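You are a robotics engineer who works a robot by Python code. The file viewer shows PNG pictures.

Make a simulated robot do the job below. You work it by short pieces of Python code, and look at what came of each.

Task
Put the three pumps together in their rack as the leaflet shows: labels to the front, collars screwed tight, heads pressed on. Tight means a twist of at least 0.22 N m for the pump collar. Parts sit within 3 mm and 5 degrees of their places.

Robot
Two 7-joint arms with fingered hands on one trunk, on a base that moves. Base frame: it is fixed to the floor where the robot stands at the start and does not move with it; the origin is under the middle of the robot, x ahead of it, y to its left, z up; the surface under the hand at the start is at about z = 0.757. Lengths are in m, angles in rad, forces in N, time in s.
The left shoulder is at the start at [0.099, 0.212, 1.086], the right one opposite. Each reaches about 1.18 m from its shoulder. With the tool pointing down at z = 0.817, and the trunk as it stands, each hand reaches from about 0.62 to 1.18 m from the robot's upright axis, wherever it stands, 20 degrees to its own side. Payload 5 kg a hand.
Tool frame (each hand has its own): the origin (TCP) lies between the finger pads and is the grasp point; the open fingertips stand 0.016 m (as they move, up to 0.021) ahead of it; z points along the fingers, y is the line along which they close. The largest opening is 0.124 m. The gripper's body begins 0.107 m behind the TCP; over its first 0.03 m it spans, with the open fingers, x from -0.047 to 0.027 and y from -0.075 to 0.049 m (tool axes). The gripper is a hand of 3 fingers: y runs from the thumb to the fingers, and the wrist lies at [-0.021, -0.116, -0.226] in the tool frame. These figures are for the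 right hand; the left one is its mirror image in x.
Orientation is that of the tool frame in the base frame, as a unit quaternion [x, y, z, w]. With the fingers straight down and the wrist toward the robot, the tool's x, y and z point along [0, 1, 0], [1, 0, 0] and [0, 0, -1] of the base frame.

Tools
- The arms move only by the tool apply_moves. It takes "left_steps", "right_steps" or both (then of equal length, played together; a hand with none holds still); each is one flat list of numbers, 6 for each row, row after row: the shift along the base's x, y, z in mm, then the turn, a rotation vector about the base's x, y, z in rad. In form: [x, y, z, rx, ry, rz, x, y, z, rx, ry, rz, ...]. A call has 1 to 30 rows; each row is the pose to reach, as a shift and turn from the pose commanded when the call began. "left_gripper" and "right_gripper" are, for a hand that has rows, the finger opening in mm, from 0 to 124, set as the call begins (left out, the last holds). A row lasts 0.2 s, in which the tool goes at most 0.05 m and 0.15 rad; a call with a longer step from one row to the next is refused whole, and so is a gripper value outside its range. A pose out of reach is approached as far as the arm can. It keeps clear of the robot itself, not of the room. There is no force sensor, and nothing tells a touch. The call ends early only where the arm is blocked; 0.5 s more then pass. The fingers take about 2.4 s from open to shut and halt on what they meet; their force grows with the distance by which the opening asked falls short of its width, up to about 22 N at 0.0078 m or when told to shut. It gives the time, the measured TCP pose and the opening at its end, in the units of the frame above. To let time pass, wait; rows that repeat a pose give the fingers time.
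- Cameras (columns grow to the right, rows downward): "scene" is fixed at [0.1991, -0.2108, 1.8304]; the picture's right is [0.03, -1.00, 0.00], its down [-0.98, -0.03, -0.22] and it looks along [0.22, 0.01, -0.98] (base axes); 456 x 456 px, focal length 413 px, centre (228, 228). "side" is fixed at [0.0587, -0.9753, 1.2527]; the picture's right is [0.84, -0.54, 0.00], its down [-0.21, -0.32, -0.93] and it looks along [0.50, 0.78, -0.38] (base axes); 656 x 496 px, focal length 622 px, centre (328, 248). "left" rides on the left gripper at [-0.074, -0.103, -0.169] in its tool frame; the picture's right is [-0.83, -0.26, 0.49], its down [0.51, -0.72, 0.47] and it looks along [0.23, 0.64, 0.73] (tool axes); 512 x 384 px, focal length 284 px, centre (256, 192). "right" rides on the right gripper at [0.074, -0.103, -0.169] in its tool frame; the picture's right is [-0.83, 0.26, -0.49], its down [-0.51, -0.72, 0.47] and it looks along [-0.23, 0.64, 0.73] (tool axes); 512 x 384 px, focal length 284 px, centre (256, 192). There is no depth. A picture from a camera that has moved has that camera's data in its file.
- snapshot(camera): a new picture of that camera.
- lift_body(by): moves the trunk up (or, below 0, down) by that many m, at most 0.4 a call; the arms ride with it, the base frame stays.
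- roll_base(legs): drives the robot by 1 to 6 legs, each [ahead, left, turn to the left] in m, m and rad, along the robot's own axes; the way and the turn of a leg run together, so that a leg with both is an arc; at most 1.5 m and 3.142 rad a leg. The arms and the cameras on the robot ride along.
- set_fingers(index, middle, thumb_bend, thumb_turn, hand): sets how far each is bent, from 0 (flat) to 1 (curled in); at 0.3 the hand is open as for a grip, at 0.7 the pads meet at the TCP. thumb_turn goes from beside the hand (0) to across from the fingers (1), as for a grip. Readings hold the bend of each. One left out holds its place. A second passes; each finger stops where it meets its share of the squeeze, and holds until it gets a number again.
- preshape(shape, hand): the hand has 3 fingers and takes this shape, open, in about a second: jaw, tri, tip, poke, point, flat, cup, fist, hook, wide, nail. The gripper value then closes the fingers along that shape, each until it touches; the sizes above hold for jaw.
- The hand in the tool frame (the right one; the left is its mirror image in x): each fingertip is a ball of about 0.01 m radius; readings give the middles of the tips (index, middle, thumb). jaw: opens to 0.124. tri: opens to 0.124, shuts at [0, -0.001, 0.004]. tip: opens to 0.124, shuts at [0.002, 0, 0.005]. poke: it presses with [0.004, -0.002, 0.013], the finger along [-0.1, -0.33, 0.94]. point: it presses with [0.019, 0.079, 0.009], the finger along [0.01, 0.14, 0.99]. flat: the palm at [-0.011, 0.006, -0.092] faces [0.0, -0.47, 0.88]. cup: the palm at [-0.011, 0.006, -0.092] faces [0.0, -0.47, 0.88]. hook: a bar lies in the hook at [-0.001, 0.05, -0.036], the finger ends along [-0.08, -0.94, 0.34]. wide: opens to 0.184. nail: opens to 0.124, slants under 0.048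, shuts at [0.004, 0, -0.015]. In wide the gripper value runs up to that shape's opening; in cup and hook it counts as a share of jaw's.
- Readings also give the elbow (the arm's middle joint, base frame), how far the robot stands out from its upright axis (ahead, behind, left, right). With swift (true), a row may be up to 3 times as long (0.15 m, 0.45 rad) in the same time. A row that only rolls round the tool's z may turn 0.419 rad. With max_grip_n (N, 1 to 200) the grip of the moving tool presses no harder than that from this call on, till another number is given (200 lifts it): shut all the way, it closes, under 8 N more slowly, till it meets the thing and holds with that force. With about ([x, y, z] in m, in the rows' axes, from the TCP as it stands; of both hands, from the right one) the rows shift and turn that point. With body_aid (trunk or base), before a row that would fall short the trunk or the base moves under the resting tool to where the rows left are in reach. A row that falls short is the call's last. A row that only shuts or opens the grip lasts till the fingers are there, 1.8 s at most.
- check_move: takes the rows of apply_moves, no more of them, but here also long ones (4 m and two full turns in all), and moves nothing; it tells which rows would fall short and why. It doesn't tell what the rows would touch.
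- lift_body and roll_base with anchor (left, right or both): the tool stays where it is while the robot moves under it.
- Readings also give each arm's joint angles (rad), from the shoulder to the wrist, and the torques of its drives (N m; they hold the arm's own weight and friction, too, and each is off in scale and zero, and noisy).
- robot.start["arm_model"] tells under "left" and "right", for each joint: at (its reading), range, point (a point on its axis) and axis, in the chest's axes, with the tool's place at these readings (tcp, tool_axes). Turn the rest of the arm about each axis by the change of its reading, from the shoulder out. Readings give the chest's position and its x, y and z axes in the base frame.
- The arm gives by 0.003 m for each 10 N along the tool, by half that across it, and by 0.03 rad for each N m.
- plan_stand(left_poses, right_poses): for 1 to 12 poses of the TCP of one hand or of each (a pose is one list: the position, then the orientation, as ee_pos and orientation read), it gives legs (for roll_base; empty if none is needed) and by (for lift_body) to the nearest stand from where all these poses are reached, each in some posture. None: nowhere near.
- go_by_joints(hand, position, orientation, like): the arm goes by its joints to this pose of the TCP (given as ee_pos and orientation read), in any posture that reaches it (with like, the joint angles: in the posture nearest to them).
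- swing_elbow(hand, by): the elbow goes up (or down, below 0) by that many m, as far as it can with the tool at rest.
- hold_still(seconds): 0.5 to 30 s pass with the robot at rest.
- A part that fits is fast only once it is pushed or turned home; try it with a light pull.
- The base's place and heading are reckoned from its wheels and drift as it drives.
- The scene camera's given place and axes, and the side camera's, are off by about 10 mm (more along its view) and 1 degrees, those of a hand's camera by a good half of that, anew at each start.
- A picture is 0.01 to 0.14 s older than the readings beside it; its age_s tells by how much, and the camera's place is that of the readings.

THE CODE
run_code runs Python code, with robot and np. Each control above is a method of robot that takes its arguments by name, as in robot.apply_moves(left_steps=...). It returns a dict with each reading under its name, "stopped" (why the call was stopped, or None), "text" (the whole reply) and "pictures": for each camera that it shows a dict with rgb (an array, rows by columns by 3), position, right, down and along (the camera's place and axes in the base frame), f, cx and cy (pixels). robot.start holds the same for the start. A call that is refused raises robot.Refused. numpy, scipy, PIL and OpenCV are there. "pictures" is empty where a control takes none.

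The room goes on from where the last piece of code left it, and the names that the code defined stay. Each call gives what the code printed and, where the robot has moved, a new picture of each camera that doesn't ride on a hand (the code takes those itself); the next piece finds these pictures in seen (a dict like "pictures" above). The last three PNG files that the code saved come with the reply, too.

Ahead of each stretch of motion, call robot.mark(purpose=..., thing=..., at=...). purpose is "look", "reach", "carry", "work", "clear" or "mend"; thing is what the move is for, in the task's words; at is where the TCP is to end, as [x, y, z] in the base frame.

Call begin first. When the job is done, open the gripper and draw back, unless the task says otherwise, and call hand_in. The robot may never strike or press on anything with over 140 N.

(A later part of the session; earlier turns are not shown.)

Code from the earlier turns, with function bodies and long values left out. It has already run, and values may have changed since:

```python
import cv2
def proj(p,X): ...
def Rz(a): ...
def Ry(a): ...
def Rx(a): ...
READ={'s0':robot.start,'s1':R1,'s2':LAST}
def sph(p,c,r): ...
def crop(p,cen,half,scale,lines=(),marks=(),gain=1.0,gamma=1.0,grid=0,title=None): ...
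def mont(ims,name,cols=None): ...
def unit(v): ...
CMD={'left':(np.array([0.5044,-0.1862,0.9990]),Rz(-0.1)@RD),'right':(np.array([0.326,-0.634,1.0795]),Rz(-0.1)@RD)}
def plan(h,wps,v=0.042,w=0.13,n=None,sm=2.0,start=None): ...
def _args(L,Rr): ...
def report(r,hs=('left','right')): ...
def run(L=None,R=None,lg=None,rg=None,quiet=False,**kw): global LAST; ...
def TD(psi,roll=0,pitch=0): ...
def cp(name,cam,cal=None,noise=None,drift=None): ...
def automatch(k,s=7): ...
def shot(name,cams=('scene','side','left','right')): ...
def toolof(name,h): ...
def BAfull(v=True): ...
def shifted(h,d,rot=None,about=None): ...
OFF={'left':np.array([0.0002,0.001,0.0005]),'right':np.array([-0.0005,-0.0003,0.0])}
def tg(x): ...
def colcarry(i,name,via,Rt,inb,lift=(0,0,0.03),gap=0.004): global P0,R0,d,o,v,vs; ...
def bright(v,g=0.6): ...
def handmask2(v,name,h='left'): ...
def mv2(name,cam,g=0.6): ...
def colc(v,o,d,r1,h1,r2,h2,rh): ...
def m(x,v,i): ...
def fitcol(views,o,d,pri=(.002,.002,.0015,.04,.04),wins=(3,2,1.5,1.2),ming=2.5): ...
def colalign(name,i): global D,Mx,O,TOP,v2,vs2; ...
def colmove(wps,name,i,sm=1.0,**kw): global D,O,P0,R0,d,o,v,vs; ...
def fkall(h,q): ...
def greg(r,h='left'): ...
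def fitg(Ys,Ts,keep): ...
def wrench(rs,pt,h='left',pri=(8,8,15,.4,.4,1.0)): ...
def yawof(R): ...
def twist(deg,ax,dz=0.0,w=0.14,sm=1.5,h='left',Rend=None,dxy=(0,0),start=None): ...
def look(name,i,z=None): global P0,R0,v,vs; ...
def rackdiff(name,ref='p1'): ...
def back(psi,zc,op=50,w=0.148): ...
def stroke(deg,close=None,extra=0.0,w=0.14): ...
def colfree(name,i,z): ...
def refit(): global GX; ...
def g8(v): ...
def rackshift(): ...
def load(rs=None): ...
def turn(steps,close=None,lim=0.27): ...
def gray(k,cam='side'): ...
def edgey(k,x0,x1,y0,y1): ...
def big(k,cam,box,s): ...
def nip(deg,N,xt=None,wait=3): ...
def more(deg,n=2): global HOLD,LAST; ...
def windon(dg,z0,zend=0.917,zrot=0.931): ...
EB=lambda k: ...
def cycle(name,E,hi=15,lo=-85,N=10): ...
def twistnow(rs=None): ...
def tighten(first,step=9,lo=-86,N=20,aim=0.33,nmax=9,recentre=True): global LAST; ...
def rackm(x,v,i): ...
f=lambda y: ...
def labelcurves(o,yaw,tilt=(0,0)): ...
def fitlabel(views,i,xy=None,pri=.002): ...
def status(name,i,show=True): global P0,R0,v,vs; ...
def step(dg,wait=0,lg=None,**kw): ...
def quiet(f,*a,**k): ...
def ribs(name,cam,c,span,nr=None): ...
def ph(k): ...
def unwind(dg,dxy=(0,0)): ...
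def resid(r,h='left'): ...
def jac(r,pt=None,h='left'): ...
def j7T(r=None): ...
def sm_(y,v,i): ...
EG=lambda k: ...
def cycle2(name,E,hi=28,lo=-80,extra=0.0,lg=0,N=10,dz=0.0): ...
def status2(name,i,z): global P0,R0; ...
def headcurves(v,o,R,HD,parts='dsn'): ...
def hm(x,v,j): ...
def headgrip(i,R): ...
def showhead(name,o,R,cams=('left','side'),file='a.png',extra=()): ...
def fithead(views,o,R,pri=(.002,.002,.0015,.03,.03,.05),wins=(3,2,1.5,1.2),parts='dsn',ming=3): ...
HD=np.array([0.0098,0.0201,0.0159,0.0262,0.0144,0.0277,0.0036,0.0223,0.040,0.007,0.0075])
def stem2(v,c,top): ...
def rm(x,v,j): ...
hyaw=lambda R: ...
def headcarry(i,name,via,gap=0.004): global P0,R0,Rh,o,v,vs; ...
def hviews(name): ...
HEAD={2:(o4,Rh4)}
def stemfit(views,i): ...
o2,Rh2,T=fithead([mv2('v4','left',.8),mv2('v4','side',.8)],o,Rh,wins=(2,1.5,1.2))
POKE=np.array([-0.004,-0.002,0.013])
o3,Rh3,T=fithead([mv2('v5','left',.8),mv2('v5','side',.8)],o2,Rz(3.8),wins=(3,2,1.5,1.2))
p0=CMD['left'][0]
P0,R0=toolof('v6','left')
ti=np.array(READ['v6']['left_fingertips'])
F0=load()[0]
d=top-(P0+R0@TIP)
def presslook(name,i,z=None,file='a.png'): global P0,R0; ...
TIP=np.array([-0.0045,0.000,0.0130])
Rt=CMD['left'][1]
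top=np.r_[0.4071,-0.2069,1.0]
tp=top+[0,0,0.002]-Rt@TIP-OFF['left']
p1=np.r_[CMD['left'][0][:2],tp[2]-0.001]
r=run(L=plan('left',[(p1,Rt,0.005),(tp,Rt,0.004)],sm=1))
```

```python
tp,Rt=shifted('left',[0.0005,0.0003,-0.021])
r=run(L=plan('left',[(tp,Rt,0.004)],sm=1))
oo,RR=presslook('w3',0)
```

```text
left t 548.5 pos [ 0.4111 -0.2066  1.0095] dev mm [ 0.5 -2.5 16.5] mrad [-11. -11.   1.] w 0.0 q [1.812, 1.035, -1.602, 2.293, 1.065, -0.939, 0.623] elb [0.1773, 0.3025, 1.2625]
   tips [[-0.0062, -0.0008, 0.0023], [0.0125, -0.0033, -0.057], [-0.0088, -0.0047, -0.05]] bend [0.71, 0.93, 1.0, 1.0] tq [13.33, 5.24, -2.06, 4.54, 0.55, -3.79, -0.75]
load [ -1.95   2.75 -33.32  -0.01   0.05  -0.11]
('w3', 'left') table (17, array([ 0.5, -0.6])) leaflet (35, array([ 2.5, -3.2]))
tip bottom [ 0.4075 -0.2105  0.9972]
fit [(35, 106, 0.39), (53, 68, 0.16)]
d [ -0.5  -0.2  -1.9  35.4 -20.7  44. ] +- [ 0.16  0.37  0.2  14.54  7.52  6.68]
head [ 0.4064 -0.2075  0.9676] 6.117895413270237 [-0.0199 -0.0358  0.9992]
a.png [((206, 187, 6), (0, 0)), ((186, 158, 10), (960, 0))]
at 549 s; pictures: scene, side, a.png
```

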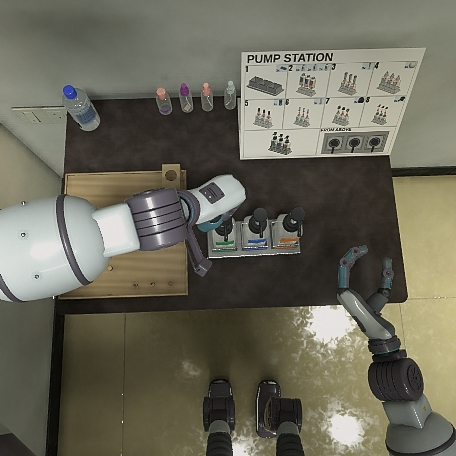

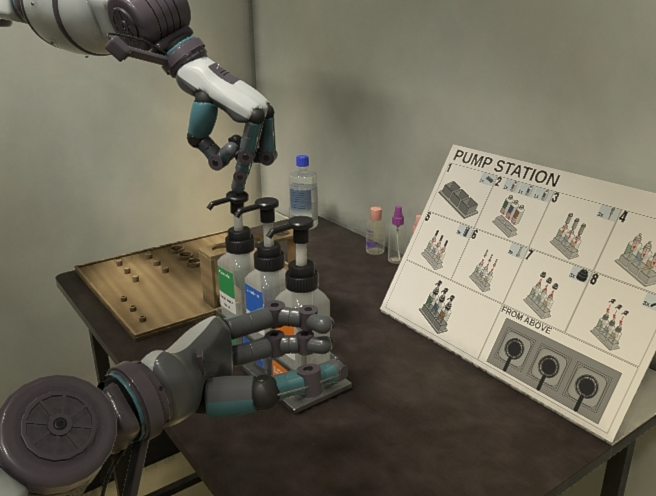

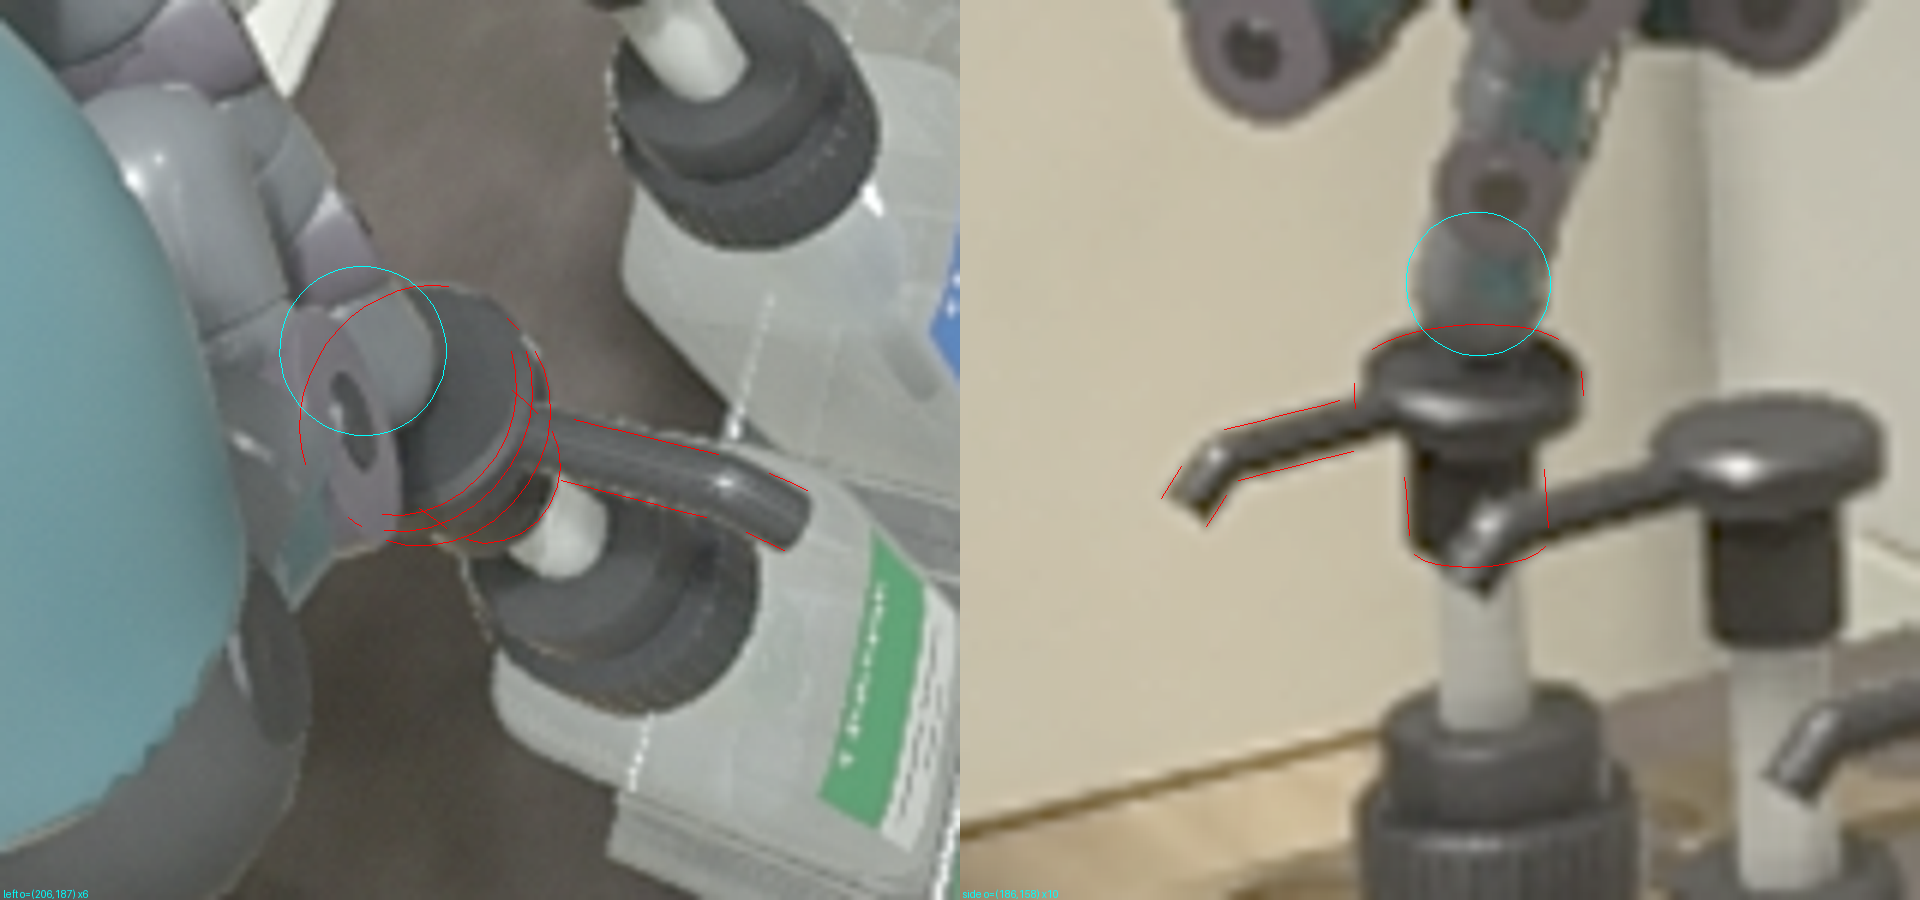

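```python
HEAD[0]=(oo,RR)
Rt=CMD['left'][1];p0=CMD['left'][0].copy();print(p0)
REL=np.array([0.0030,0.0037])
def presspath(i,zup,ztop):
    p0=CMD['left'][0];c=HEAD[i][0]+HEAD[i][1][:,2]*0.0277;xy=c[:2]+REL
    return plan('left',[(np.r_[p0[:2],1.012],None,0.008),(np.r_[p0[:2]+(xy-p0[:2])*0.15,zup],None,0.014),(np.r_[xy+(p0[:2]-xy)*0.1,zup],None,0.03),(np.r_[xy,ztop+0.017],None,0.008),(np.r_[xy,0.9935],None,0.0035)],sm=1)
PL=presspath(1,1.03,1.0038);print(np.round([p for p,_ in PL],4))
c=robot.check_move(**_args(PL,None));assert 'every row' in c['text'],c['text']
robot.mark(purpose='work',thing='pump head',at=[float(x) for x in PL[-1][0]])
r=run(L=PL)
oo,RR=presslook('w4',1)
```

```text
[ 0.4106 -0.2041  0.993 ]
[[ 0.4106 -0.2041  0.9966]
 [ 0.4106 -0.2041  1.0042]
 [ 0.4106 -0.205   1.0122]
 [ 0.4112 -0.2109  1.0228]
 [ 0.4126 -0.226   1.0298]
 [ 0.4152 -0.2539  1.03  ]
 [ 0.417  -0.2736  1.0279]
 [ 0.4175 -0.2787  1.0223]
 [ 0.4176 -0.2801  1.0183]
 [ 0.4176 -0.2801  1.015 ]
 [ 0.4176 -0.2801  1.0116]
 [ 0.4176 -0.2801  1.0083]
 [ 0.4176 -0.2801  1.005 ]
 [ 0.4176 -0.2801  1.0017]
 [ 0.4176 -0.2801  0.9984]
 [ 0.4176 -0.2801  0.9951]
 [ 0.4176 -0.2801  0.9935]]
left t 552.5 pos [ 0.4197 -0.2845  1.0151] dev mm [ 2.1 -4.4 21.6] mrad [-20. -10.   5.] w 0.0 q [1.819, 0.852, -1.593, 2.255, 0.998, -1.012, 0.77] elb [0.2453, 0.2455, 1.2597]
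   tips [[-0.0044, -0.0036, 0.0023], [0.0125, -0.0033, -0.057], [-0.0082, -0.004, -0.05]] bend [0.73, 0.93, 1.0, 1.0] tq [9.96, 5.16, -10.1, 5.43, 2.34, -5.33, -0.99]
load [ -5.41   4.49 -45.51   0.07   0.03  -0.08]
('w4', 'left') table (15, array([-0.5, -2. ])) leaflet (23, array([ 0.2, -3.4]))
tip bottom [ 0.414  -0.2847  1.0028]
fit [(25, 106, 0.19), (27, 68, 0.12)]
d [  0.5   0.7   0.2  -0.5  12.2 -24.7] +- [ 0.26  0.37  0.29 15.22 10.45  9.06]
head [ 0.4152 -0.2831  0.9754] 1.6535577189585122 [0.0122 0.0003 0.9999]
a.png [((202, 188, 6), (0, 0)), ((216, 166, 10), (960, 0))]
at 552 s; pictures: scene, side, a.png
```

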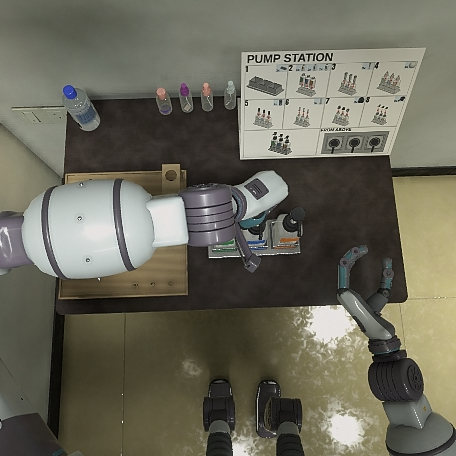

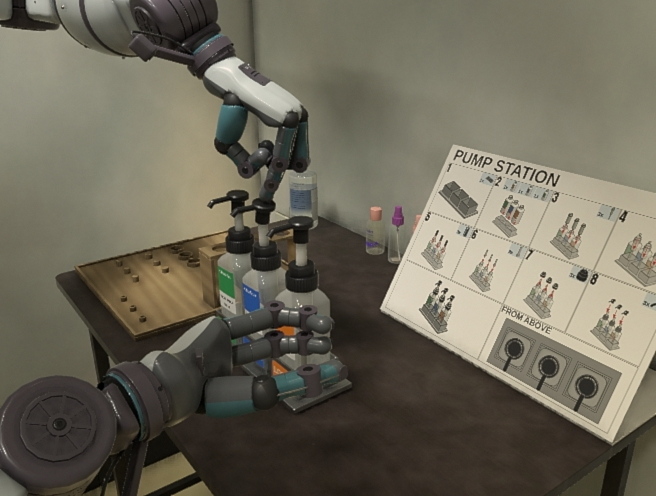

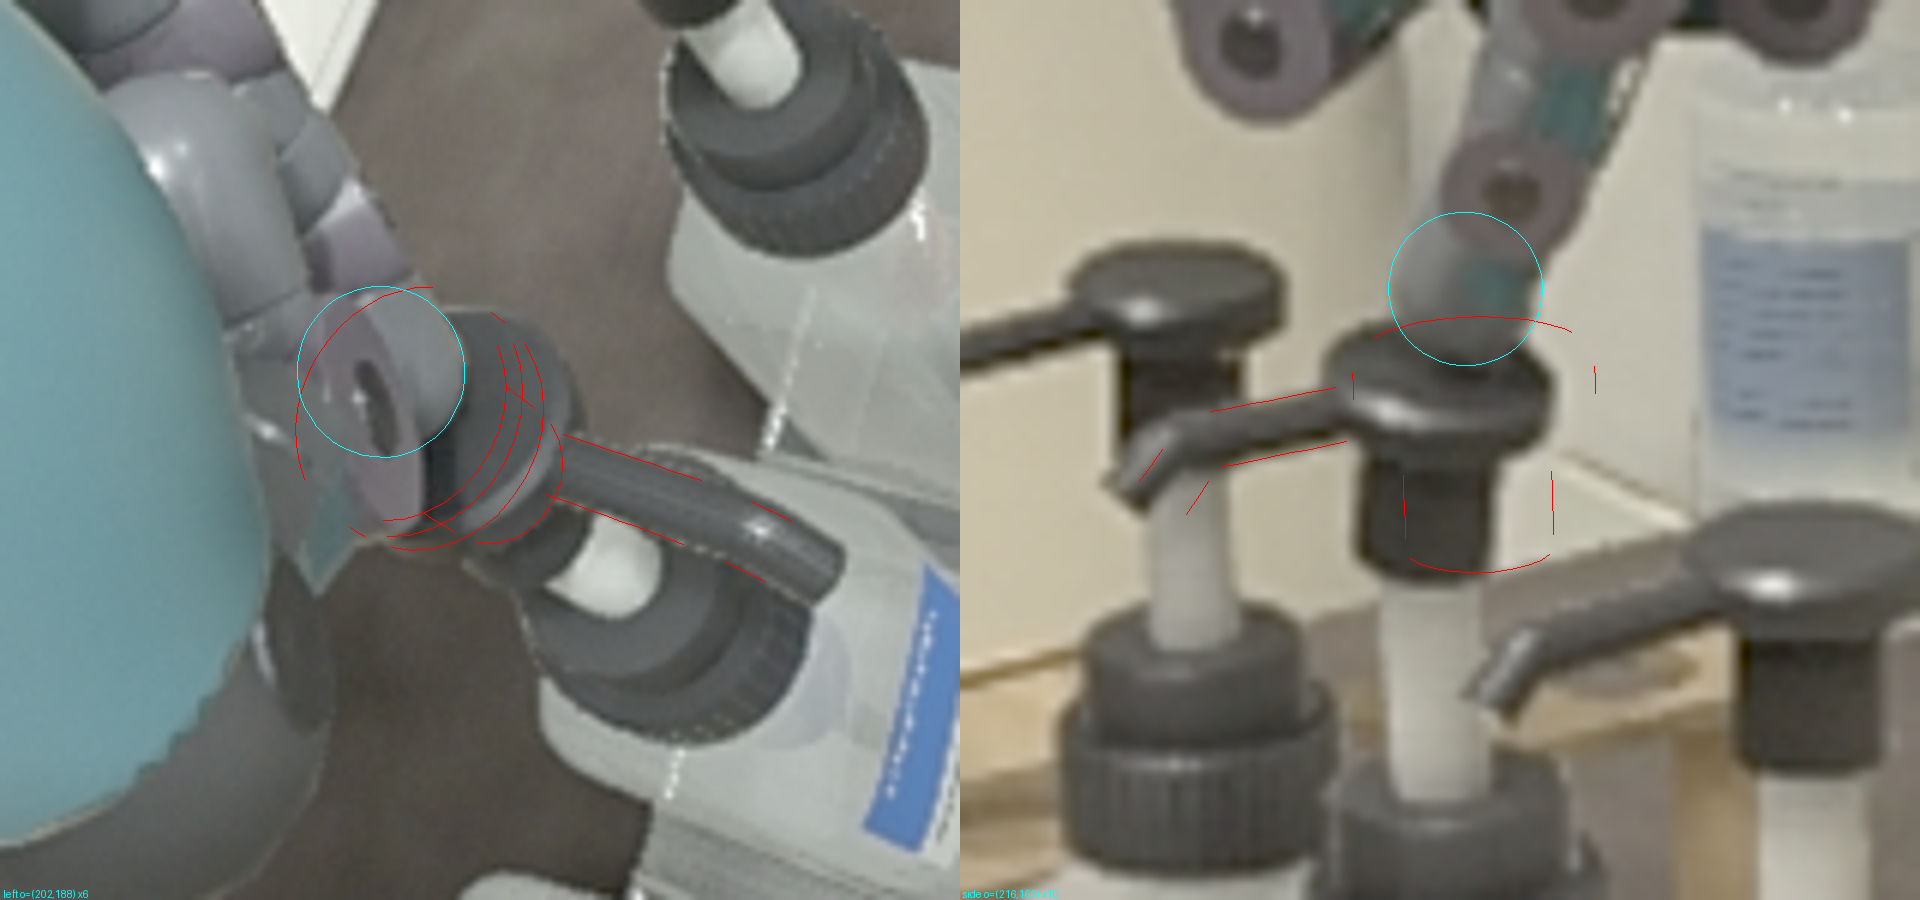

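```python
def pviews(name):
    P0,R0=toolof(name,'left');ti=np.array(READ[name]['left_fingertips'])
    vl=mv2(name,'left',.8);vs_=bright(cp(name,'side'),.8)
    M=np.zeros(vs_['rgb'].shape[:2],np.uint8);cv2.fillConvexPoly(M,cv2.convexHull(np.vstack([proj(vs_,sph(vs_,P0+R0@(ti[0]+dd),0.0115)) for dd in([0,0,0],[0,0.008,-0.025])]).astype(np.int32)),1);vs_['mask']=M==0
    M=np.zeros(vl['mask'].shape,np.uint8);cv2.fillPoly(M,[np.array([(150,150),(262,180),(262,222),(272,245),(275,275),(262,285),(250,305),(150,330)],np.int32)],1)
    cv2.fillConvexPoly(M,cv2.convexHull(proj(vl,sph(vl,P0+R0@ti[0],0.0108)).astype(np.int32)),1);vl['mask']=M==0
    return [vl,vs_]
def showp(name,oo,RR,file='a.png',extra=()):
    P0,R0=toolof(name,'left');ti=np.array(READ[name]['left_fingertips'])
    mont([crop(cp(name,c_),oo+[-0.005,0,0.005],hf,s_,[c for c,_ in headcurves(cp(name,c_),oo,RR,HD)]+[(sph(cp(name,c_),P0+R0@ti[0],0.01),(0,255,255))]+list(extra),gamma=.55) for c_,hf,s_ in (('left',(80,75),6),('side',(48,45),10))],file)
oo,RR,T=fithead(pviews('w4'),np.array([0.4085,-0.2825,0.9745]),Ry(4)@Rz(2),pri=(.003,.003,.002,.05,.05,.05),wins=(4,3,2,1.5,1.2));print('head',oo,hyaw(RR),RR[:,2])
showp('w4',oo,RR)
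x=colfree('w4',1,0.9107)
```

```text
fit [(65, 106, 0.2), (56, 68, 0.27)]
d [  0.3   4.1   0.4 200.5 -16.   -2.6] +- [0.13 0.23 0.16 9.59 5.69 4.52]
head [ 0.4088 -0.2784  0.9749] 2.522506518645894 [ 0.0537 -0.1989  0.9785]
a.png [((212, 200, 6), (0, 0)), ((211, 173, 10), (960, 0))]
fit [(56, 78, 0.28), (72, 78, 0.26)]
collar [ 0.4103 -0.2813  0.9115 -0.0196  0.005 ] [0.14 0.12 0.16 6.41 6.28]
b.png [((253, 229, 7), (0, 0)), ((233, 222, 12), (798, 0))]
at 552 s; pictures: a.png, b.png
```

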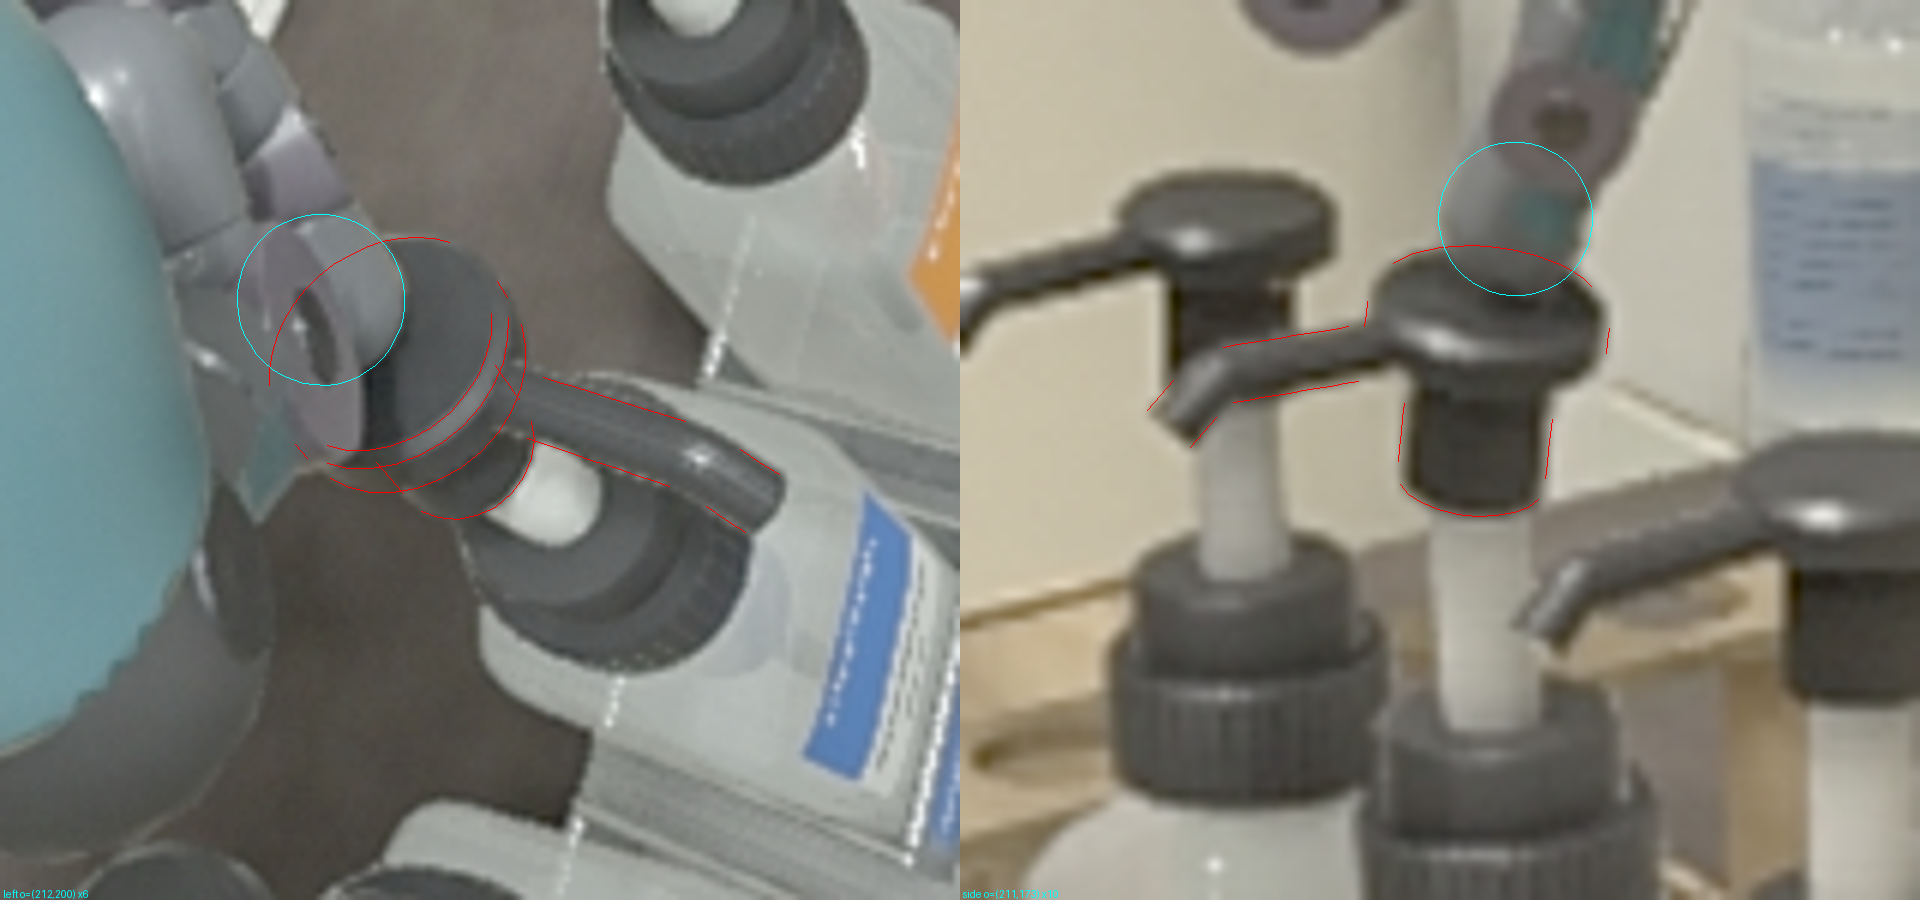

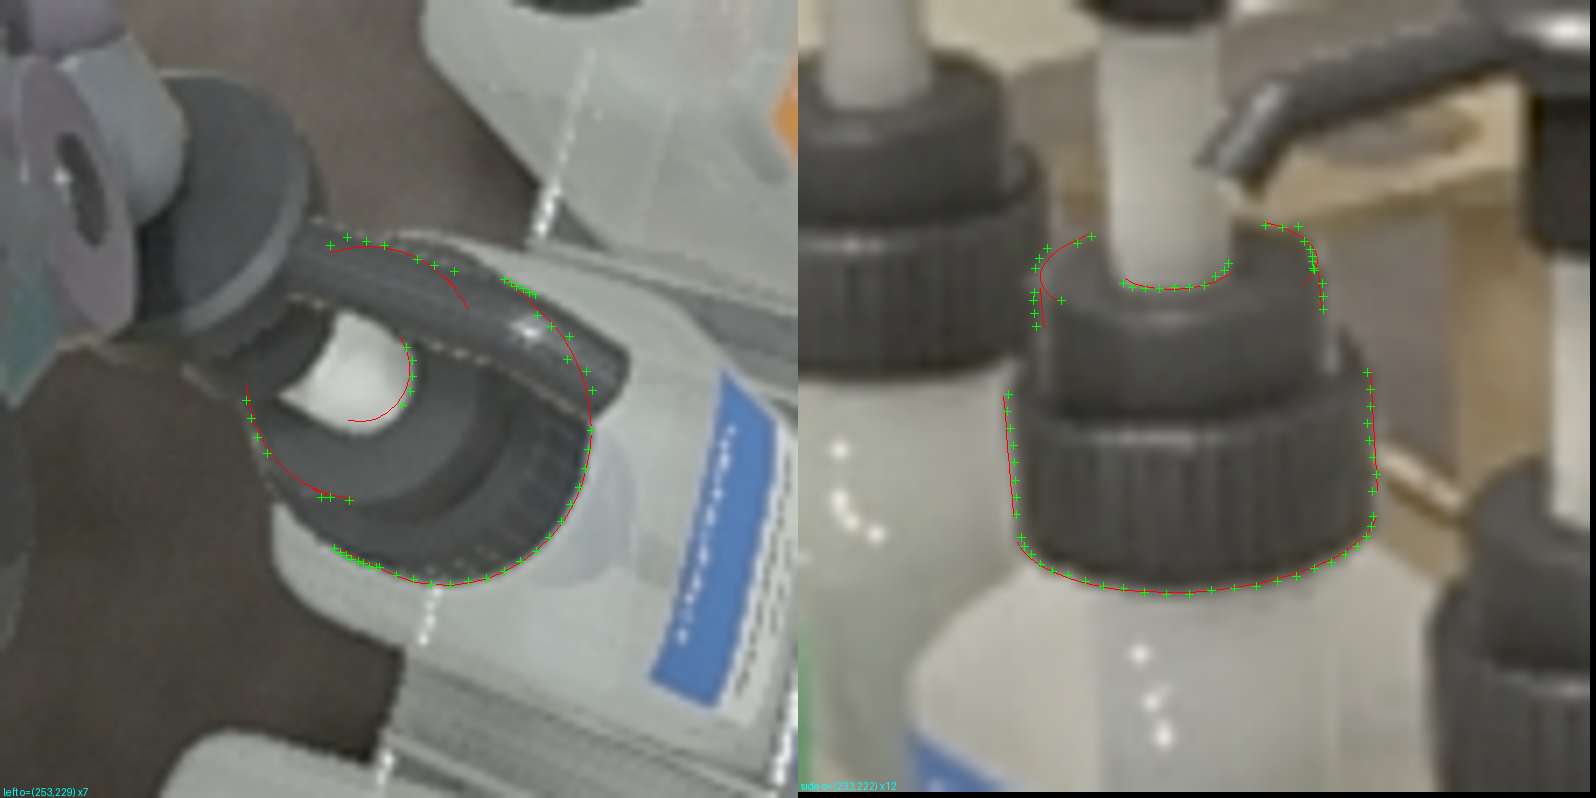

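```python
tp=np.r_[CMD['left'][0][:2],1.0138]
robot.mark(purpose='mend',thing='pump head',at=[float(x) for x in tp])
r=run(L=plan('left',[(tp,None,0.003)],sm=1.5))
print('load',np.round(load()[0],2))
shot('w5',('scene','side','left'));automatch(('w5','left'));BAfull(None)
for o_,R_0 in ((np.array([0.414,-0.2835,0.976]),Rz(2.5)),(np.array([0.412,-0.281,0.9755]),Rx(6)@Rz(2.5))):
    oo,RR,T=fithead(pviews('w5'),o_,R_0,pri=(.003,.003,.002,.06,.06,.05),wins=(4,3,2,1.5,1.2));print('head',oo,hyaw(RR),RR[:,2])
showp('w5',oo,RR)
```

```text
left t 554.7 pos [ 0.4183 -0.2795  1.0155] dev mm [0.7 0.6 1.7] mrad [-1. -3.  3.] w 0.0 q [1.84, 0.853, -1.604, 2.26, 1.016, -1.028, 0.77] elb [0.244, 0.2455, 1.2629]
   tips [[-0.0037, 0.0033, 0.0046], [0.0125, -0.0033, -0.057], [-0.0087, -0.0048, -0.0496]] bend [0.7, 0.93, 1.0, 1.0] tq [33.62, 2.44, 15.35, 6.48, -0.76, 0.18, -0.18]
load [-0.57  0.13 -0.59  0.37  0.13 -0.01]
('w5', 'left') table (18, array([-0.2, -1.9])) leaflet (24, array([ 0.8, -3.2]))
fit [(67, 106, 0.18), (55, 68, 0.22)]
d [ -0.9   2.9  -1.3 170.  125.9  39.4] +- [0.13 0.19 0.16 8.55 5.74 4.31]
head [ 0.4131 -0.2806  0.9747] 5.353607367251271 [ 0.1283 -0.1662  0.9777]
fit [(47, 106, 0.3), (49, 68, 0.24)]
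d [  1.1  -1.4  -1.  -47.8  85.6 -21.1] +- [ 0.15  0.24  0.18 11.31  7.06  5.17]
head [ 0.4131 -0.2824  0.9745] 1.1778273696820658 [ 0.0835 -0.0579  0.9948]
a.png [((211, 188, 6), (0, 0)), ((215, 174, 10), (960, 0))]
at 555 s; pictures: scene, side, a.png
```

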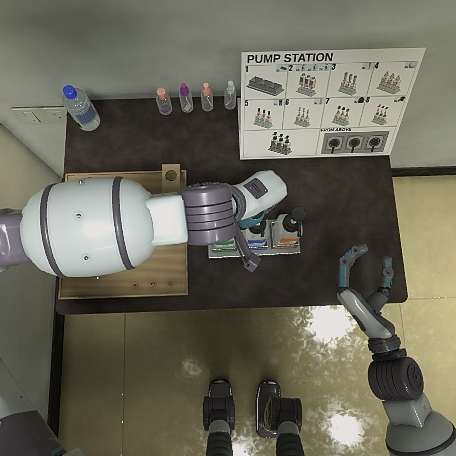

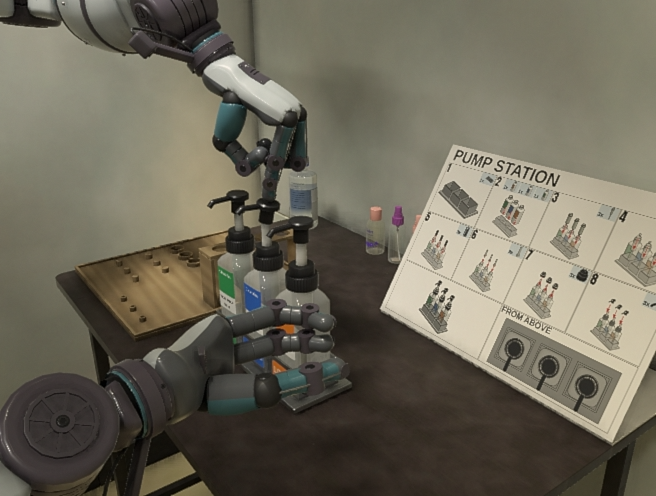

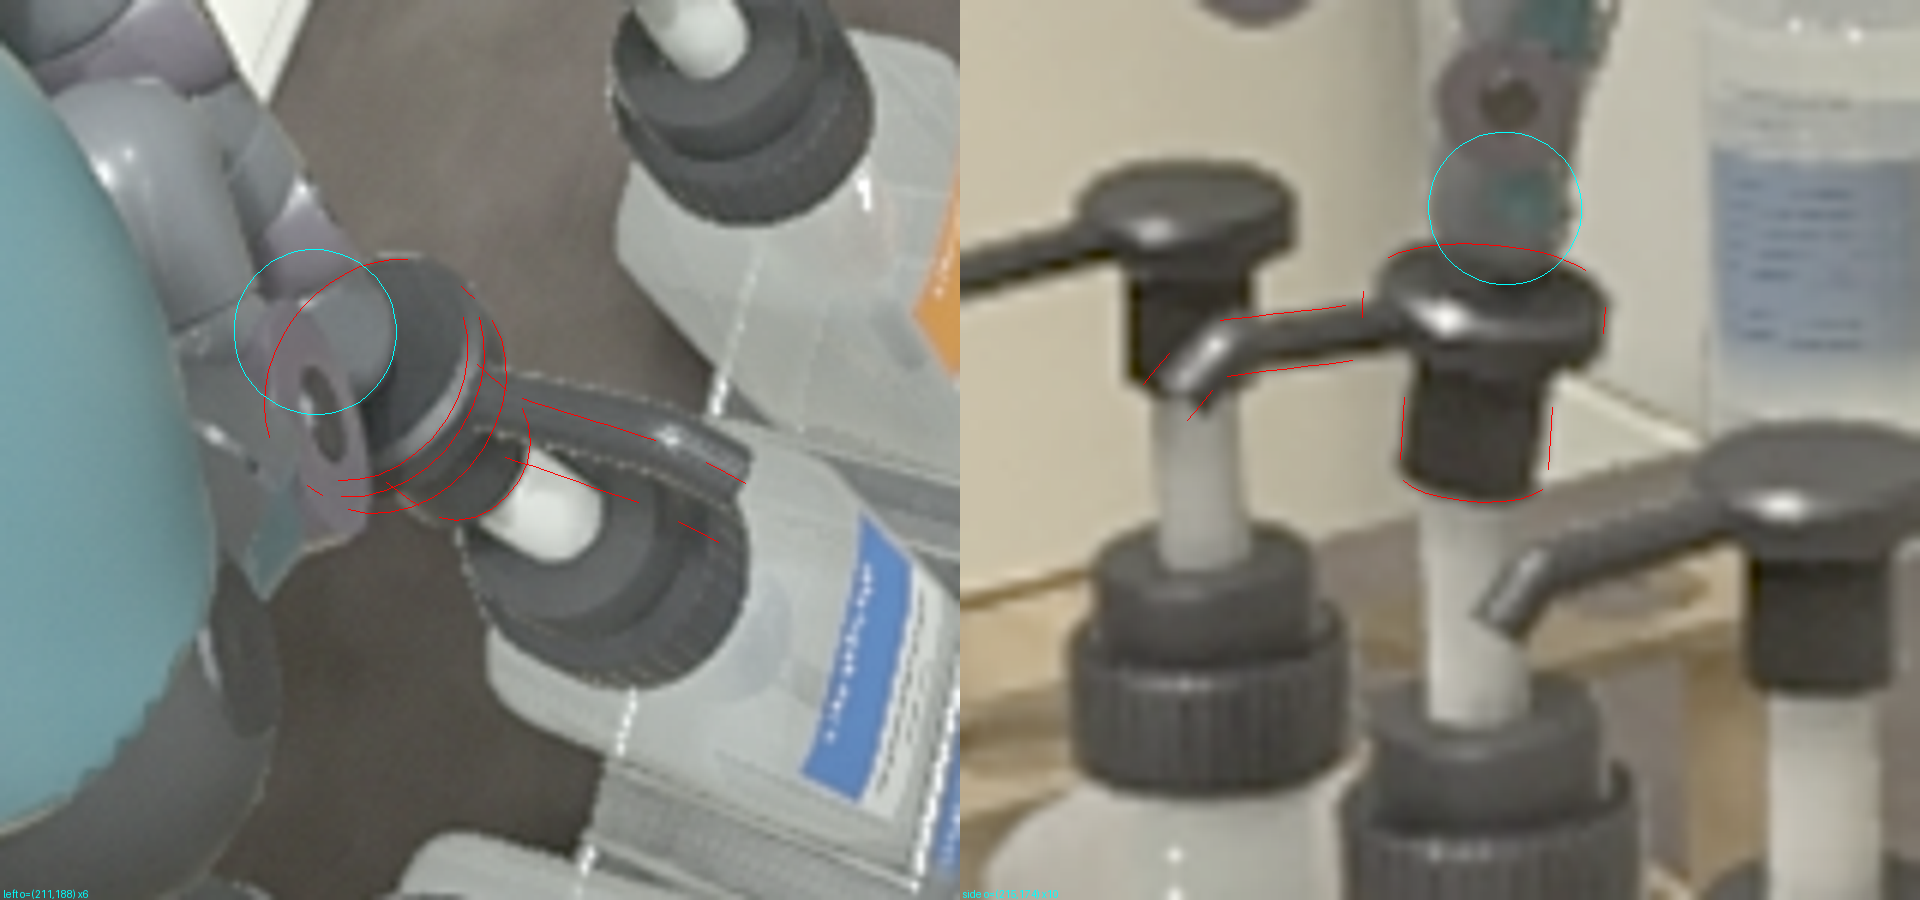

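```python
p0=CMD['left'][0].copy();tp=np.array([0.4112,-0.2762,1.0225])
r=run(L=plan('left',[(p0+[0,0,0.0065],None,0.003),(tp,None,0.004)],sm=1))
print('load',np.round(load()[0],2))
shot('w6',('scene','side','left'));automatch(('w6','left'));BAfull(None)
for o_,R_0 in ((np.array([0.414,-0.2835,0.975]),Rz(4)),(np.array([0.4133,-0.282,0.9747]),Ry(7)@Rx(9)@Rz(5))):
    oo,RR,T=fithead(pviews('w6'),o_,R_0,pri=(.003,.003,.002,.06,.06,.05),wins=(4,3,2,1.5,1.2));print('head',oo,hyaw(RR),RR[:,2])
showp('w6',oo,RR)
```

```text
left t 556.1 pos [ 0.4103 -0.2759  1.0242] dev mm [-0.9  0.3  1.7] mrad [-1. -3.  3.] w 0.0 q [1.848, 0.866, -1.595, 2.279, 1.028, -1.04, 0.77] elb [0.242, 0.2491, 1.2701]
   tips [[-0.0044, 0.0027, 0.0043], [0.0125, -0.0033, -0.057], [-0.0087, -0.0048, -0.0496]] bend [0.71, 0.93, 1.0, 1.0] tq [32.94, 2.48, 16.27, 5.47, -1.07, 0.6, -0.04]
load [ 1.24 -0.55 -0.83  0.06  0.17 -0.  ]
('w6', 'left') table (21, array([-0., -1.])) leaflet (24, array([ 1.8, -3.2]))
fit [(55, 106, 0.22), (61, 68, 0.22)]
d [ -0.6   1.2  -0.7 156.3  99.9 -52.8] +- [0.15 0.2  0.14 9.36 5.69 5.4 ]
head [ 0.4134 -0.2823  0.9743] 1.3963109914753058 [ 0.0952 -0.1579  0.9829]
fit [(70, 106, 0.22), (63, 68, 0.21)]
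d [ -0.5  -0.4  -0.1  -1.9 -10.2  13.8] +- [0.13 0.19 0.14 8.64 5.15 4.77]
head [ 0.4128 -0.2824  0.9746] 5.739663442710998 [ 0.1125 -0.153   0.9818]
a.png [((210, 183, 6), (0, 0)), ((215, 174, 10), (960, 0))]
at 556 s; pictures: scene, side, a.png
```

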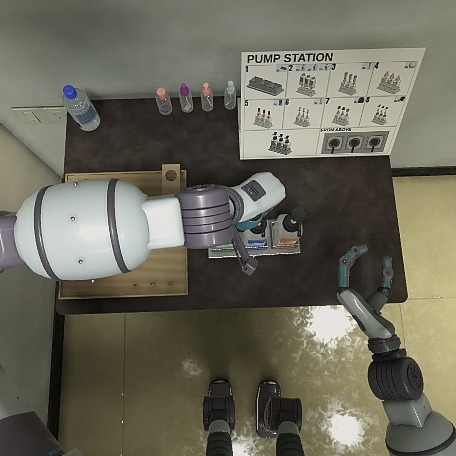

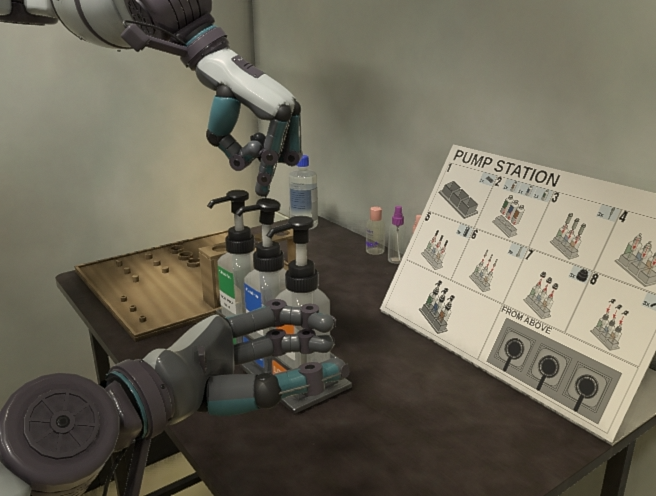

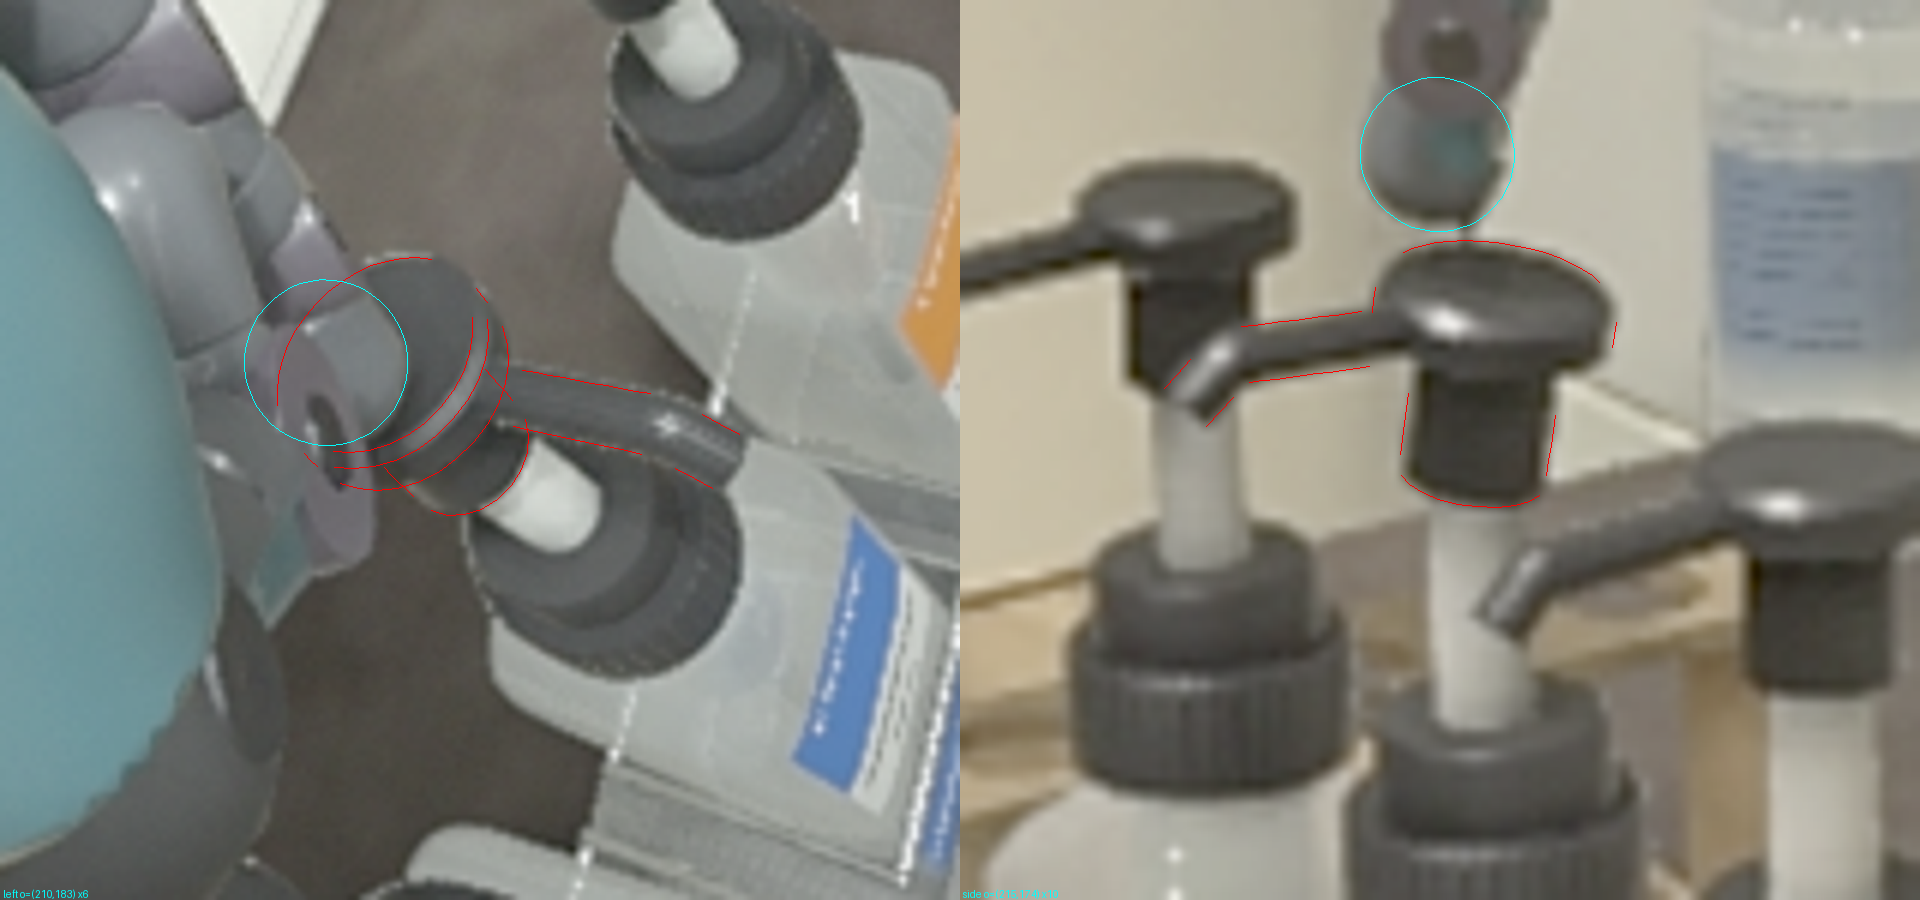

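```python
P0,R0=toolof('w6','left');ti=np.array(READ['w6']['left_fingertips'])
con=P0+R0@(ti[0]+[0,0.0028,0.0092]);ax=oo+RR[:,2]*0.005;u=unit(RR[:2,2]);print(con,ax,u)
c0=ax[:2]-u*0.0022
p1=CMD['left'][0]+np.r_[c0-con[:2],1.0035-con[2]];print(p1)
p2=p1+np.r_[-u*0.0003,-0.0025];tp=p1+np.r_[-u*0.003,-0.0075]
r=run(L=plan('left',[(p1,None,0.003),(p2,None,0.002),(tp,None,0.0015)],sm=1))
print('load',np.round(load()[0],2))
shot('w7',('scene','side','left'));automatch(('w7','left'));BAfull(None)
for o_,R_0 in ((np.array([0.414,-0.2835,0.972]),Rz(5)),(oo,RR)):
    o5,R5_,T=fithead(pviews('w7'),o_,R_0,pri=(.003,.003,.002,.06,.06,.05),wins=(4,3,2,1.5,1.2));print('head',o5,hyaw(R5_),R5_[:,2])
showp('w7',o5,R5_)
```

```text
[ 0.4128 -0.2827  1.0098] [ 0.4134 -0.2832  0.9795] [ 0.5923 -0.8057]
[ 0.4104 -0.2749  1.0162]
left t 558.4 pos [ 0.4093 -0.273   1.0153] dev mm [ 0.6 -0.5  6.6] mrad [-5. -4.  5.] w 0.0 q [1.829, 0.876, -1.599, 2.285, 1.005, -1.028, 0.77] elb [0.238, 0.2551, 1.2609]
   tips [[-0.0054, -0.001, 0.0027], [0.0125, -0.0033, -0.057], [-0.0096, -0.0037, -0.0497]] bend [0.72, 0.93, 1.0, 1.0] tq [28.54, 2.94, 11.4, 5.0, -0.51, -0.52, -0.23]
load [ 1.43 -0.27 -9.4   0.23  0.37 -0.07]
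('w7', 'left') table (19, array([ 0.5, -3.3])) leaflet (24, array([ 0.8, -4.7]))
fit [(52, 106, 0.36), (58, 68, 0.22)]
d [  0.2  -1.6   1.3 -69.3 -97.7  -2.6] +- [ 0.14  0.25  0.16 12.66  6.05  4.88]
head [ 0.4142 -0.2851  0.9733] 5.055739452035736 [-0.0974  0.0692  0.9928]
fit [(51, 106, 0.22), (53, 68, 0.28)]
d [   1.2   -1.2   -1.5 -136.4 -150.7   67.2] +- [ 0.15  0.24  0.16 12.45  6.28  5.4 ]
head [ 0.4141 -0.2836  0.9731] 9.313935688427225 [-0.0318 -0.0147  0.9994]
a.png [((205, 174, 6), (0, 0)), ((216, 175, 10), (960, 0))]
at 559 s; pictures: scene, side, a.png
```

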